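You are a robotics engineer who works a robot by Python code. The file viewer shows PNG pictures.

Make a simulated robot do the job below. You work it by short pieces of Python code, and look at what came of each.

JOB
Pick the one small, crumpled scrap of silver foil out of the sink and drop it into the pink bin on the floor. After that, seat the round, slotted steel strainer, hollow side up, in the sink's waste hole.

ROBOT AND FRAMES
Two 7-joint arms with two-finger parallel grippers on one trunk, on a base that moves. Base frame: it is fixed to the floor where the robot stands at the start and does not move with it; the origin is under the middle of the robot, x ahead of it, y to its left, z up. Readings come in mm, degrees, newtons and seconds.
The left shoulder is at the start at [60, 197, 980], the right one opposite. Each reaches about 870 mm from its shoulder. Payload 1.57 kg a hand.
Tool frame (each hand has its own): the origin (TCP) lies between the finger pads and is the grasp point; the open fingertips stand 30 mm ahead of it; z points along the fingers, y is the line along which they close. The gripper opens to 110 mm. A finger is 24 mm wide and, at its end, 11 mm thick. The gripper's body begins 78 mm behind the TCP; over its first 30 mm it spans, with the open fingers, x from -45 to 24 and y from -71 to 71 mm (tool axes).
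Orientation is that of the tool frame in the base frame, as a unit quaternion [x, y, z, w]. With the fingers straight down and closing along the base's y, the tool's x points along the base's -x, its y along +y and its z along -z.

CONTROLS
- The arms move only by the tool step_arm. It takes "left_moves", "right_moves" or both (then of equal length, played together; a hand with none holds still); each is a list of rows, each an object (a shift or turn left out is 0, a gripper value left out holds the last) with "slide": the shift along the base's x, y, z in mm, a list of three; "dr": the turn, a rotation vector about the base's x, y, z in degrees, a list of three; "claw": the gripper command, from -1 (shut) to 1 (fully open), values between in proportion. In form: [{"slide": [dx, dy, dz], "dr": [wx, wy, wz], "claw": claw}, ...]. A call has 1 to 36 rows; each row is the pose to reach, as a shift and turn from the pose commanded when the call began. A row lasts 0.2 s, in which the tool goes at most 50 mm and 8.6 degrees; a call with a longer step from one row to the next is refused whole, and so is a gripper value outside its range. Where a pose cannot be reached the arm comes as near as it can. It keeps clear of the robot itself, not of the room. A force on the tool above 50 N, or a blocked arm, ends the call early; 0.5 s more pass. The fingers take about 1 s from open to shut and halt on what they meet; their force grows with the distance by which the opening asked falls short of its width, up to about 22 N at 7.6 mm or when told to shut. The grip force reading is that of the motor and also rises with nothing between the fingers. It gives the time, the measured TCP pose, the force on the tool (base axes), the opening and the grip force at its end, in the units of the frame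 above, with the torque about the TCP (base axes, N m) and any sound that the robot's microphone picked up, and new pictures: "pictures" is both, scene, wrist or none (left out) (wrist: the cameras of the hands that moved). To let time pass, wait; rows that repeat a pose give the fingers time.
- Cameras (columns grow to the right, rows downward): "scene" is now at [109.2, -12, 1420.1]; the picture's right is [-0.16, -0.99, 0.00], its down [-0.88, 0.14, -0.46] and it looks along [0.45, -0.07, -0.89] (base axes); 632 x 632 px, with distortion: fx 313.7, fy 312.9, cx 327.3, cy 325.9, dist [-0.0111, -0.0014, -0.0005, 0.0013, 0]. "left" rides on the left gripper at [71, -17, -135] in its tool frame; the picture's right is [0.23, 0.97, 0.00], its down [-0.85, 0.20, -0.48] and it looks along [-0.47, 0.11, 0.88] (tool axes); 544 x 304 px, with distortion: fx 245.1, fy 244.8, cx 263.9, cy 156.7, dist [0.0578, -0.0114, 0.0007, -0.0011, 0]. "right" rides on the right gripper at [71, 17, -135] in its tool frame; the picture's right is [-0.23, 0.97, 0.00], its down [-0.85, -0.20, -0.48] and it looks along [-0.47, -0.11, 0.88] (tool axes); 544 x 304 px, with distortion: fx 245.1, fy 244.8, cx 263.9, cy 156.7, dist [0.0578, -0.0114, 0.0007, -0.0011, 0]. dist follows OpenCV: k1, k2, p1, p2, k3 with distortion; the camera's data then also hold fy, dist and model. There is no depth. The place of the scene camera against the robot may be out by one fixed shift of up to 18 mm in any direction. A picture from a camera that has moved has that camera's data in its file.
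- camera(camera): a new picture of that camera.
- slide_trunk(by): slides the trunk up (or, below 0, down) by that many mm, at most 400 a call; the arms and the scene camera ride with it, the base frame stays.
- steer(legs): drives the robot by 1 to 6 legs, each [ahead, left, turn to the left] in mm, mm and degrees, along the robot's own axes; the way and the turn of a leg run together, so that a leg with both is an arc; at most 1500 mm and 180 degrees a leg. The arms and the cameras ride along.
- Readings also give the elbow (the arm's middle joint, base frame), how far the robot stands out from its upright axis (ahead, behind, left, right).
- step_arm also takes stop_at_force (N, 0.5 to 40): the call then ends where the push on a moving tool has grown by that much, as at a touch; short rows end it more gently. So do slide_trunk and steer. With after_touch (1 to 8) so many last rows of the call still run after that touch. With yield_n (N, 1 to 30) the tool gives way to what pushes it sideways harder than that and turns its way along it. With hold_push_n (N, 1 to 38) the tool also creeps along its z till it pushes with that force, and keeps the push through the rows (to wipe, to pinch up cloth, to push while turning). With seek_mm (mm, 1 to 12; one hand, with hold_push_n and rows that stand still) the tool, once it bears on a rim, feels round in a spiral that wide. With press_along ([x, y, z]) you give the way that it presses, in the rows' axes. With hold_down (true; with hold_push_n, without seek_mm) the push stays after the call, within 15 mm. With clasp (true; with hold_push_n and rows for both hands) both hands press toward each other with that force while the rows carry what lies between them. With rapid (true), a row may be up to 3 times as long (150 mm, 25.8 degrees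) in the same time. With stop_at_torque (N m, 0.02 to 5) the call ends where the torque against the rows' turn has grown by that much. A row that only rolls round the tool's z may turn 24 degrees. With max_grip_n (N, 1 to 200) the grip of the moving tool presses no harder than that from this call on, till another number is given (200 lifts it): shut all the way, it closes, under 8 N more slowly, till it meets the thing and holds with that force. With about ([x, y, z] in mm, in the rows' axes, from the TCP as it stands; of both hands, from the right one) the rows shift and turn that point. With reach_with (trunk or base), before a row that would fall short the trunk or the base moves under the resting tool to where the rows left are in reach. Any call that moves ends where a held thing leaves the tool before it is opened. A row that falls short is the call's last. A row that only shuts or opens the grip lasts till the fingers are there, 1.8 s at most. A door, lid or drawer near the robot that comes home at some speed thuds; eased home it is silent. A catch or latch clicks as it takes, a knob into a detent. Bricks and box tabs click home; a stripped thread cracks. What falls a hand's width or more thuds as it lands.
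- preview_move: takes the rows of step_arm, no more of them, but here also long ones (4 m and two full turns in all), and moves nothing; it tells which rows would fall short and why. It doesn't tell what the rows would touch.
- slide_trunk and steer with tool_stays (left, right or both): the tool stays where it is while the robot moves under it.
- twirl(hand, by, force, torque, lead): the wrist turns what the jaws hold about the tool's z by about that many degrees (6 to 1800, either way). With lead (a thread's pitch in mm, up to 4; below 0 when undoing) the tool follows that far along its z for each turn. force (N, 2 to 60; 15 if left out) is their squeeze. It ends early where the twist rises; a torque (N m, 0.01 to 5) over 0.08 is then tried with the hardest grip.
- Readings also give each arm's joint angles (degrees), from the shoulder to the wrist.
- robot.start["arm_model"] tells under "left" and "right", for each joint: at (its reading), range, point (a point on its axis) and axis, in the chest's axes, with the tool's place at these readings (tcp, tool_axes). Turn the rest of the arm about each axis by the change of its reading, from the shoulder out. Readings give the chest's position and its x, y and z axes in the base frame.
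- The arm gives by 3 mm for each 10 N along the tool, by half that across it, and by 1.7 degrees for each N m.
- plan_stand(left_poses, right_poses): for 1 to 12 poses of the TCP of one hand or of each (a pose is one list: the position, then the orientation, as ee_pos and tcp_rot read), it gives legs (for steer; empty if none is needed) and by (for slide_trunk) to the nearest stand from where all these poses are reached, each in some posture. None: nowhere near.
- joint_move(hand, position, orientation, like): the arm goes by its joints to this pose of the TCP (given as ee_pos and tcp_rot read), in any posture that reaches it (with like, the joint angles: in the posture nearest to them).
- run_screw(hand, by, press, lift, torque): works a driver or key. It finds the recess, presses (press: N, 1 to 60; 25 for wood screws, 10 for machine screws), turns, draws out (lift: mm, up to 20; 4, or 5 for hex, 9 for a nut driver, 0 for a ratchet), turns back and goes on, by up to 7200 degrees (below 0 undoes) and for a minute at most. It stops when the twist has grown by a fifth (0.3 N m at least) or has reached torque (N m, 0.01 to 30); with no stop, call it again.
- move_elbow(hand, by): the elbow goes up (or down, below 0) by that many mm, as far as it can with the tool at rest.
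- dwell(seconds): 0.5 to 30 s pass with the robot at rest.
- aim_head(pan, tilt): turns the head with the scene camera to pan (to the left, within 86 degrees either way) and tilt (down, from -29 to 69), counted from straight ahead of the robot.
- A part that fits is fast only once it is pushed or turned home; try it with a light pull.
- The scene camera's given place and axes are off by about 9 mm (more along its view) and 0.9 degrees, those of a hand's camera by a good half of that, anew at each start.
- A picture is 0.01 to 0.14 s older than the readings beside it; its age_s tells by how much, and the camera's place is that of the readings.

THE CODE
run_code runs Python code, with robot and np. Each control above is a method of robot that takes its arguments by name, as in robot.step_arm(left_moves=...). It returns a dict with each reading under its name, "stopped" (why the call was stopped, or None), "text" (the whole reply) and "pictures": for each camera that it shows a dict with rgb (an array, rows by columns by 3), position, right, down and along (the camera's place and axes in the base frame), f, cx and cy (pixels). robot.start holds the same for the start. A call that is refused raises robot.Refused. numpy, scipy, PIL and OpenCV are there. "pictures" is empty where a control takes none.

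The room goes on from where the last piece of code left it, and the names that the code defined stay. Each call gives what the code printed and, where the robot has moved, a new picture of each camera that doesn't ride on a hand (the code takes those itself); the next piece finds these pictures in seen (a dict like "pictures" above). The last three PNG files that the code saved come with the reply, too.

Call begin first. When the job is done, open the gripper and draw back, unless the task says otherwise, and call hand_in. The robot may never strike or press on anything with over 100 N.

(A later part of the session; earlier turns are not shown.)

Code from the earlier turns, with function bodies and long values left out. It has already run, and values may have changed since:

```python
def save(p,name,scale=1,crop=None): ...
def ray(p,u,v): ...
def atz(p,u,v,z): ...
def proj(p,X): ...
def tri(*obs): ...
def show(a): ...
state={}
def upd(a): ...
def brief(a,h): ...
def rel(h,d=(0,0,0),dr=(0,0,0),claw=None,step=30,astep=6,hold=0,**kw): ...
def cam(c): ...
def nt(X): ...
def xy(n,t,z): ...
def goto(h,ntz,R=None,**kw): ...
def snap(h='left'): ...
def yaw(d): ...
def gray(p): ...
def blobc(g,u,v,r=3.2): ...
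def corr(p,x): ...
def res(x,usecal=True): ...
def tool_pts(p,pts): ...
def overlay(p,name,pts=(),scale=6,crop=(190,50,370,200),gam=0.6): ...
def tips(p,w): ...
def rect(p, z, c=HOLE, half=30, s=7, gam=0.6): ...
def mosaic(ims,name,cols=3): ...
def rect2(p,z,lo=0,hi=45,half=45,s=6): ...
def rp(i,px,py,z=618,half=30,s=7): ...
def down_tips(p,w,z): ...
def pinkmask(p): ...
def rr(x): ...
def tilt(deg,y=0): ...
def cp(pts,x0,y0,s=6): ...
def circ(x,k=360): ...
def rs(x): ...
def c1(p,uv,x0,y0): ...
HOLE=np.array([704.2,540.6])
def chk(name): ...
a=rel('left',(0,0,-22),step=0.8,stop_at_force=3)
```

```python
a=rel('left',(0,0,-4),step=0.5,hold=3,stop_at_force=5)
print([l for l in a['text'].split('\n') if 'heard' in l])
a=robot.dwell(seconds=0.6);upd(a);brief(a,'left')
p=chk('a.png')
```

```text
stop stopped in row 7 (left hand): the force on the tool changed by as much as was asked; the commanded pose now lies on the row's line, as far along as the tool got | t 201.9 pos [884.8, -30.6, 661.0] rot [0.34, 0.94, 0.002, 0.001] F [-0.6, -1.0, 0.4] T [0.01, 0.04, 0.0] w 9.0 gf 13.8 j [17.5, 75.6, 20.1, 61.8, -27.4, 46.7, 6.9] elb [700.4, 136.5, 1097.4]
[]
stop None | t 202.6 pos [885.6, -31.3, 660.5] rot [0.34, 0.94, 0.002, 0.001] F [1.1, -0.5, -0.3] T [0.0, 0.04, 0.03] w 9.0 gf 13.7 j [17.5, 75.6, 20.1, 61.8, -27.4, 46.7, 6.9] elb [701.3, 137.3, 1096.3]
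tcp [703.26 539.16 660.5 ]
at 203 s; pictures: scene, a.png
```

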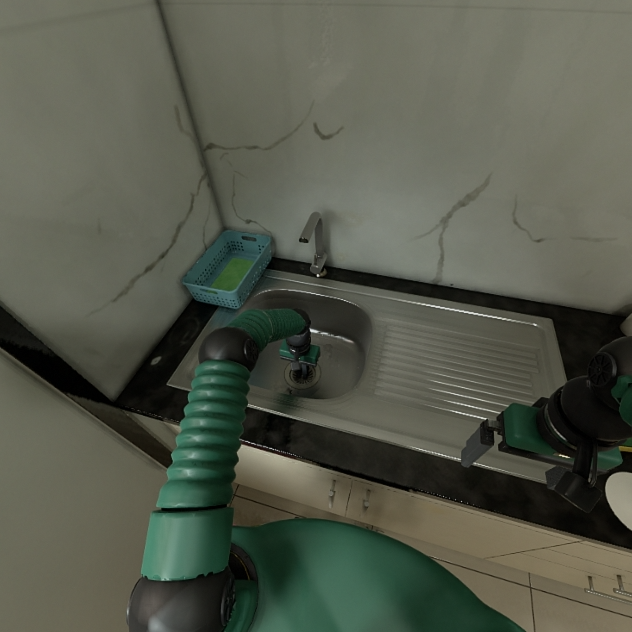

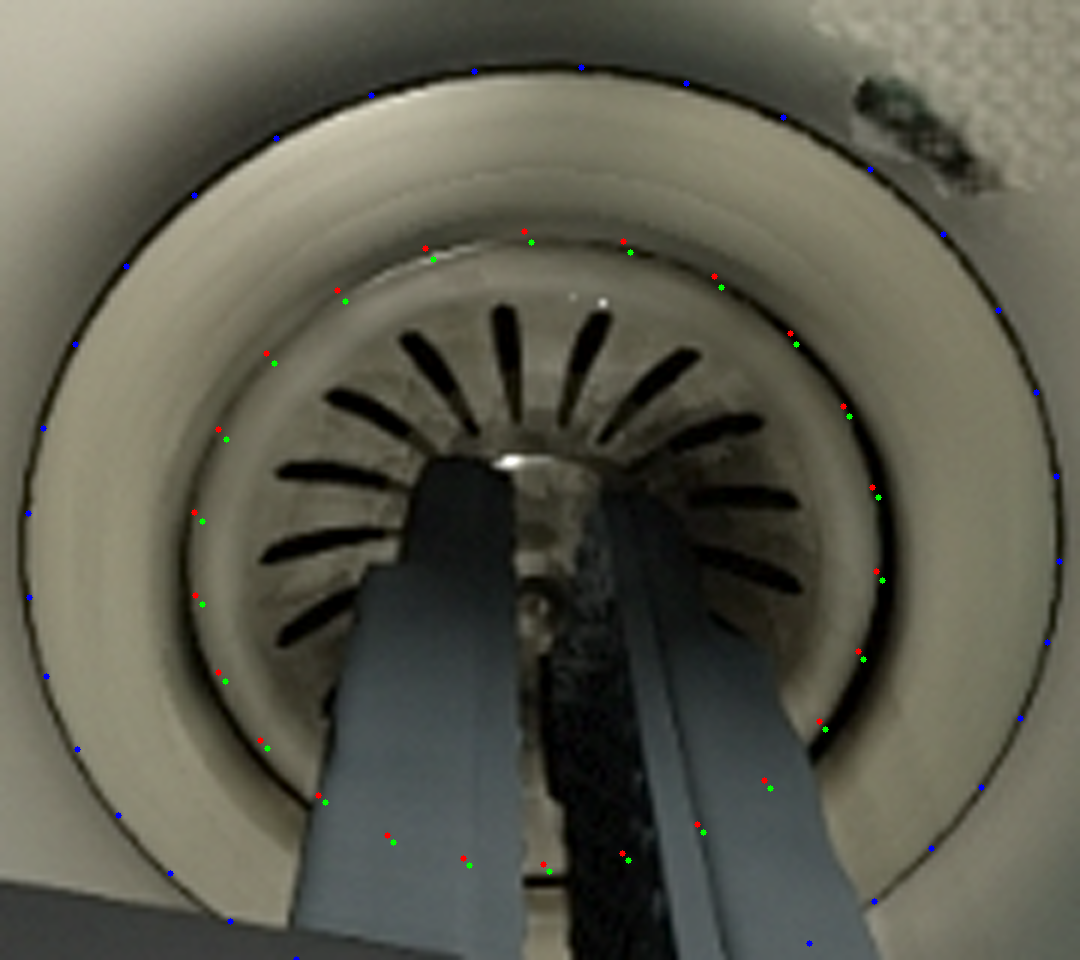

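```python
a=rel('left',(0,0,0),claw=20/55-1,hold=6)
a=rel('left',(0,0,35),step=3,hold=1)
a=rel('left',(0,0,25),step=8,claw=1,hold=5,max_grip_n=200)
fv=[snap()]
for ntz in [(760,540,725),(704,585,730),(670,520,730)]:
    a=goto('left',ntz,yaw(0),step=12,hold=3);fv.append(snap())
mosaic([rect(v,638,half=65,s=4,gam=0.8) for v in fv],'b.png',2)
save(fv[0],'a.png',2)
```

```text
stop None | t 204.3 pos [885.6, -31.1, 660.4] rot [0.337, 0.942, 0.0, 0.0] F [0.2, -0.1, 0.1] T [-0.02, -0.03, 0.01] w 19.7 gf 0.1 j [17.5, 75.7, 20.1, 61.6, -27.3, 46.8, 7.1] elb [701.3, 137.3, 1096.3]
stop None | t 207.0 pos [885.2, -32.2, 694.5] rot [0.337, 0.942, 0.0, 0.0] F [0.3, 0.4, -0.1] T [0.03, 0.01, -0.04] w 19.7 gf 0.0 j [18.0, 70.7, 20.6, 64.8, -26.4, 48.6, 7.2] elb [695.9, 142.0, 1119.0]
stop None | t 208.9 pos [885.3, -31.5, 721.2] rot [0.337, 0.942, 0.001, -0.001] F [0.1, 0.2, 0.7] T [0.01, 0.02, -0.03] w 109.7 gf 0.1 j [18.5, 67.3, 21.0, 66.7, -25.6, 50.4, 6.9] elb [693.7, 143.8, 1137.0]
stop None | t 211.2 pos [930.3, -67.3, 723.6] rot [0.337, 0.942, 0.0, 0.001] F [0.5, -0.4, -0.2] T [0.02, -0.01, 0.01] w 109.7 gf 0.0 j [12.9, 81.1, 21.9, 35.3, -23.9, 65.9, 0.7] elb [689.6, 111.3, 1062.6]
   nt [760.65 539.81 723.6 ]
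stop None | t 213.9 pos [916.6, 3.0, 731.2] rot [0.337, 0.942, 0.0, 0.003] F [-0.2, 0.4, -0.1] T [-0.02, 0.02, -0.04] w 109.7 gf 0.1 j [22.5, 67.5, 20.6, 63.7, -24.3, 52.4, 1.0] elb [700.2, 164.4, 1137.7]
   nt [705.36 585.34 731.2 ]
stop None | t 216.0 pos [847.0, -24.3, 729.6] rot [0.339, 0.941, 0.001, -0.003] F [0.3, 0.3, -0.1] T [0.0, -0.04, -0.03] w 109.7 gf 0.1 j [18.9, 60.3, 20.9, 80.0, -26.2, 44.7, 10.8] elb [681.9, 152.1, 1173.9]
   nt [669.02 520.01 729.6 ]
at 216 s; pictures: scene, b.png, a.png
```

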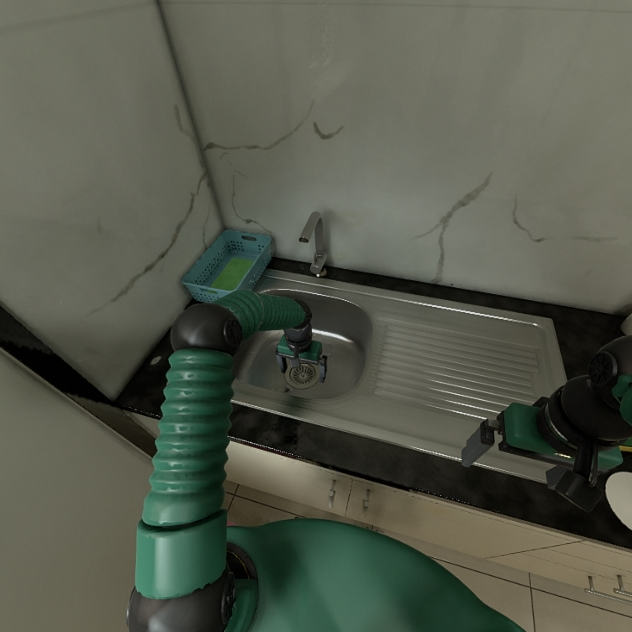

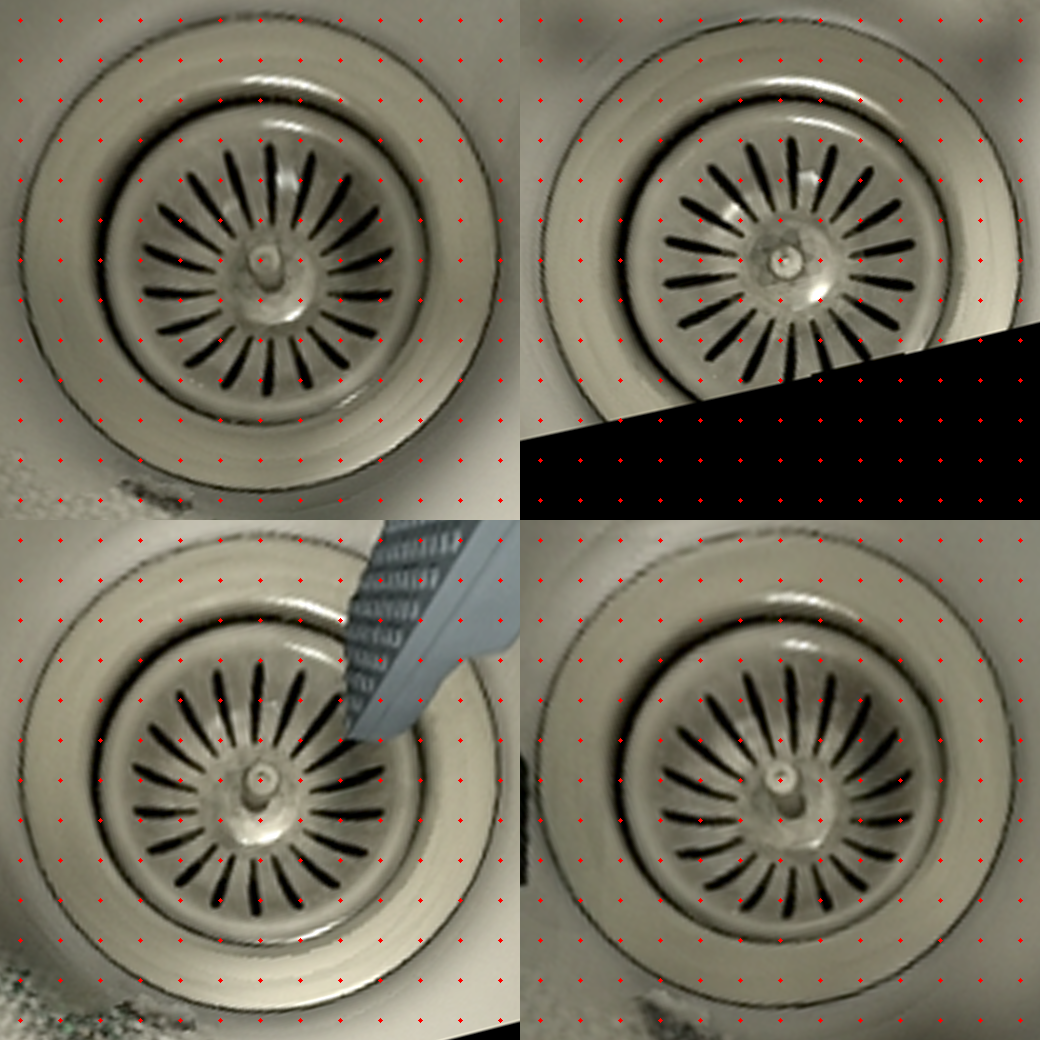

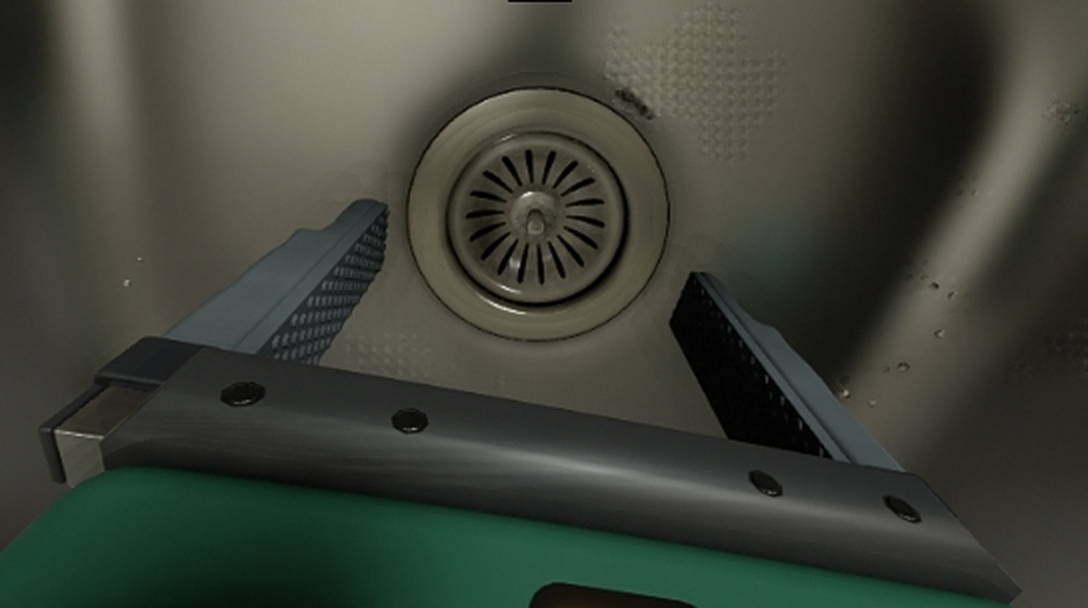

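```python
a=goto('left',(690,530,930),yaw(0),step=20)
a=goto('left',(530,500,990),yaw(0),step=20,hold=1)
p=snap();save(p,'a.png',2)
a=robot.steer(legs=[[-300,0,0]]);upd(a);print(a['stopped'],a['robot x, y, heading'])
a=robot.aim_head(pan=15,tilt=55);upd(a)
p=snap();save(p,'l.png',2);save(p,'b.png',8,(260,0,380,90))
print(state['left_grip_width'],state['right_grip_width'])
```

```text
stop None | t 218.8 pos [868.9, -29.7, 931.1] rot [0.339, 0.941, 0.0, -0.002] F [0.2, -0.1, -0.3] T [0.01, -0.04, 0.01] w 109.7 gf 0.2 j [20.6, 44.6, 25.3, 68.5, -18.5, 70.8, 4.0] elb [639.1, 169.1, 1248.1]
   nt [689.36 529.77 931.1 ]
stop None | t 221.4 pos [727.9, 47.8, 987.9] rot [0.34, 0.94, 0.0, 0.003] F [0.4, 0.2, 0.1] T [-0.03, -0.01, 0.01] w 109.7 gf 0.0 j [33.3, 10.9, 32.2, 109.1, -6.7, 61.5, 1.3] elb [504.6, 238.5, 1350.7]
   nt [531.26 499.88 987.9 ]
None [19.0, 337.6, -39.3]
109.7 109.7
at 225 s; pictures: scene, a.png, l.png, b.png
```

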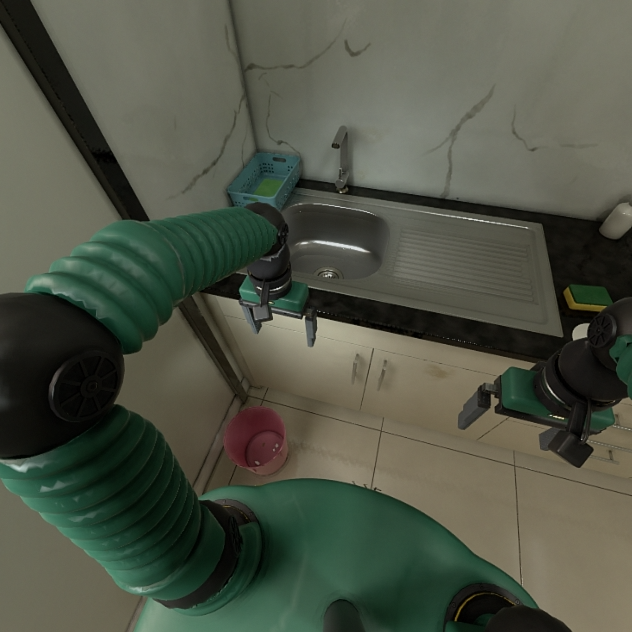

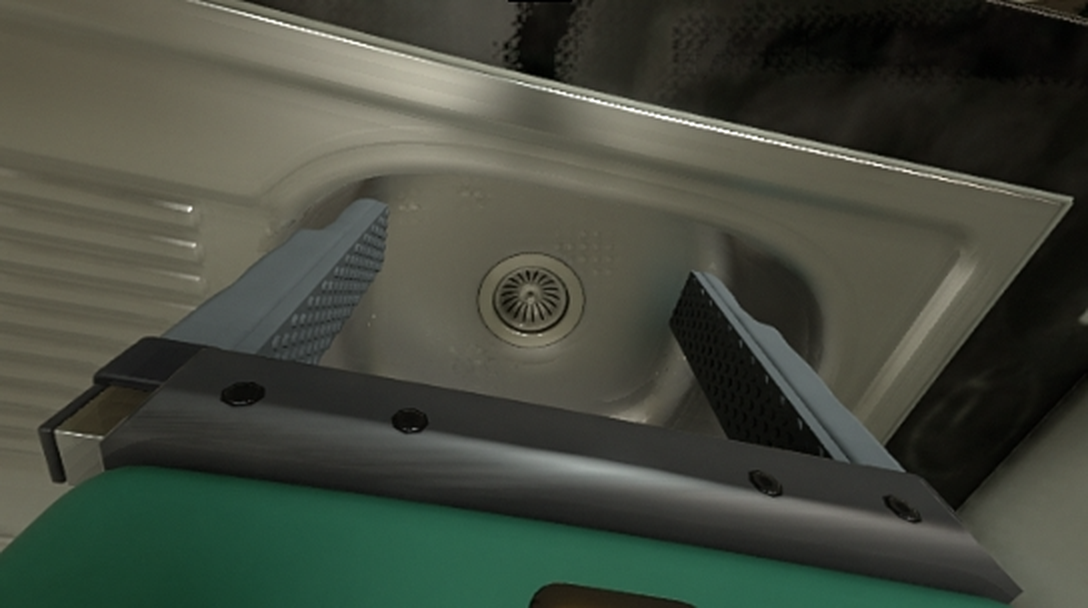

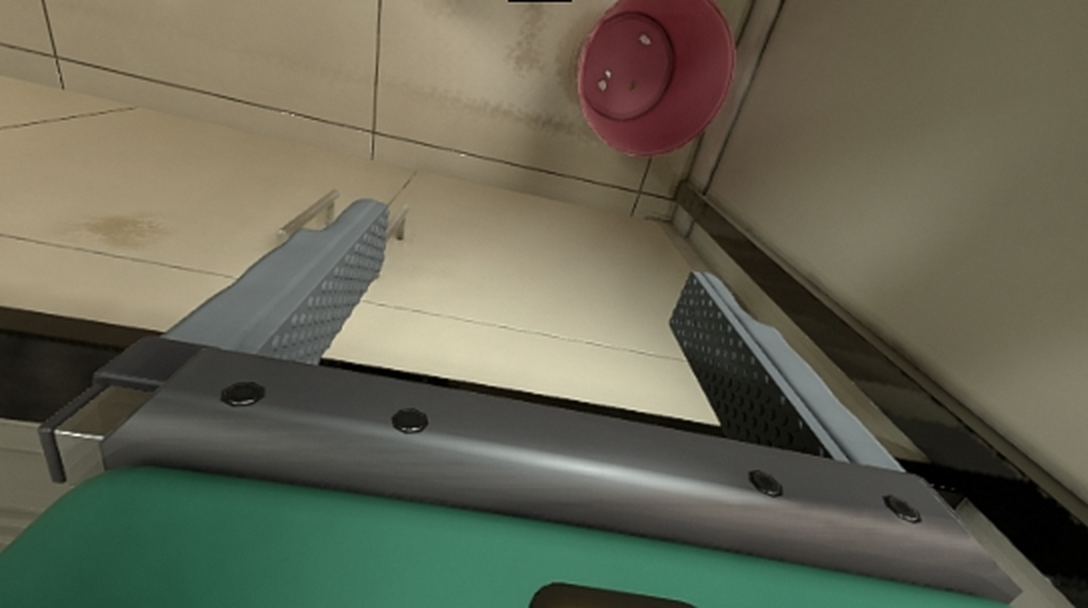

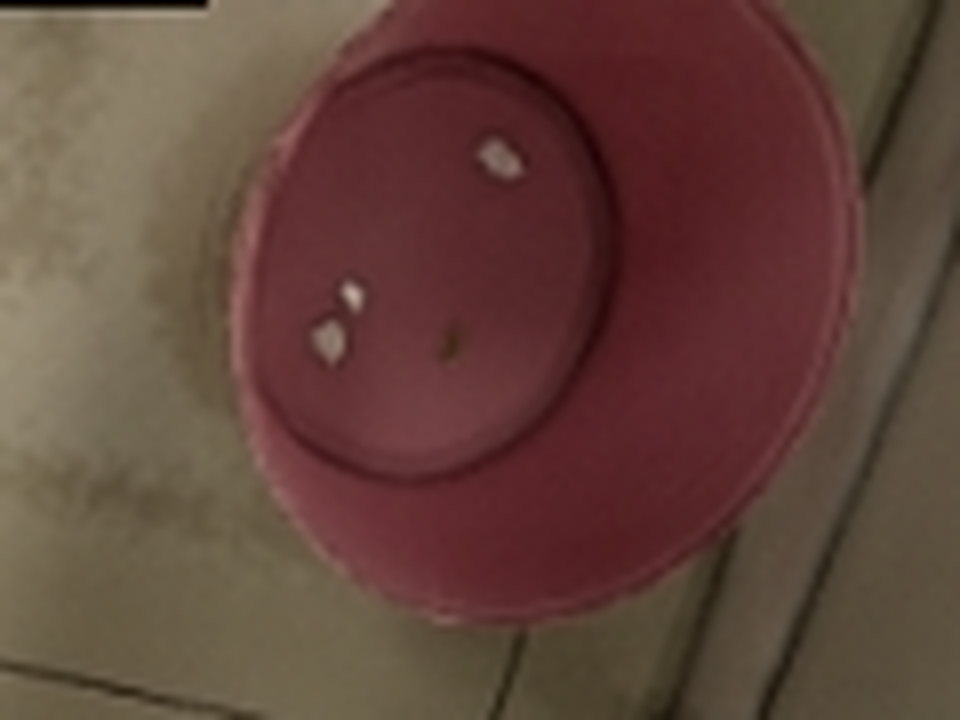

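Request:
hand_in()

```text
Handed in.
```

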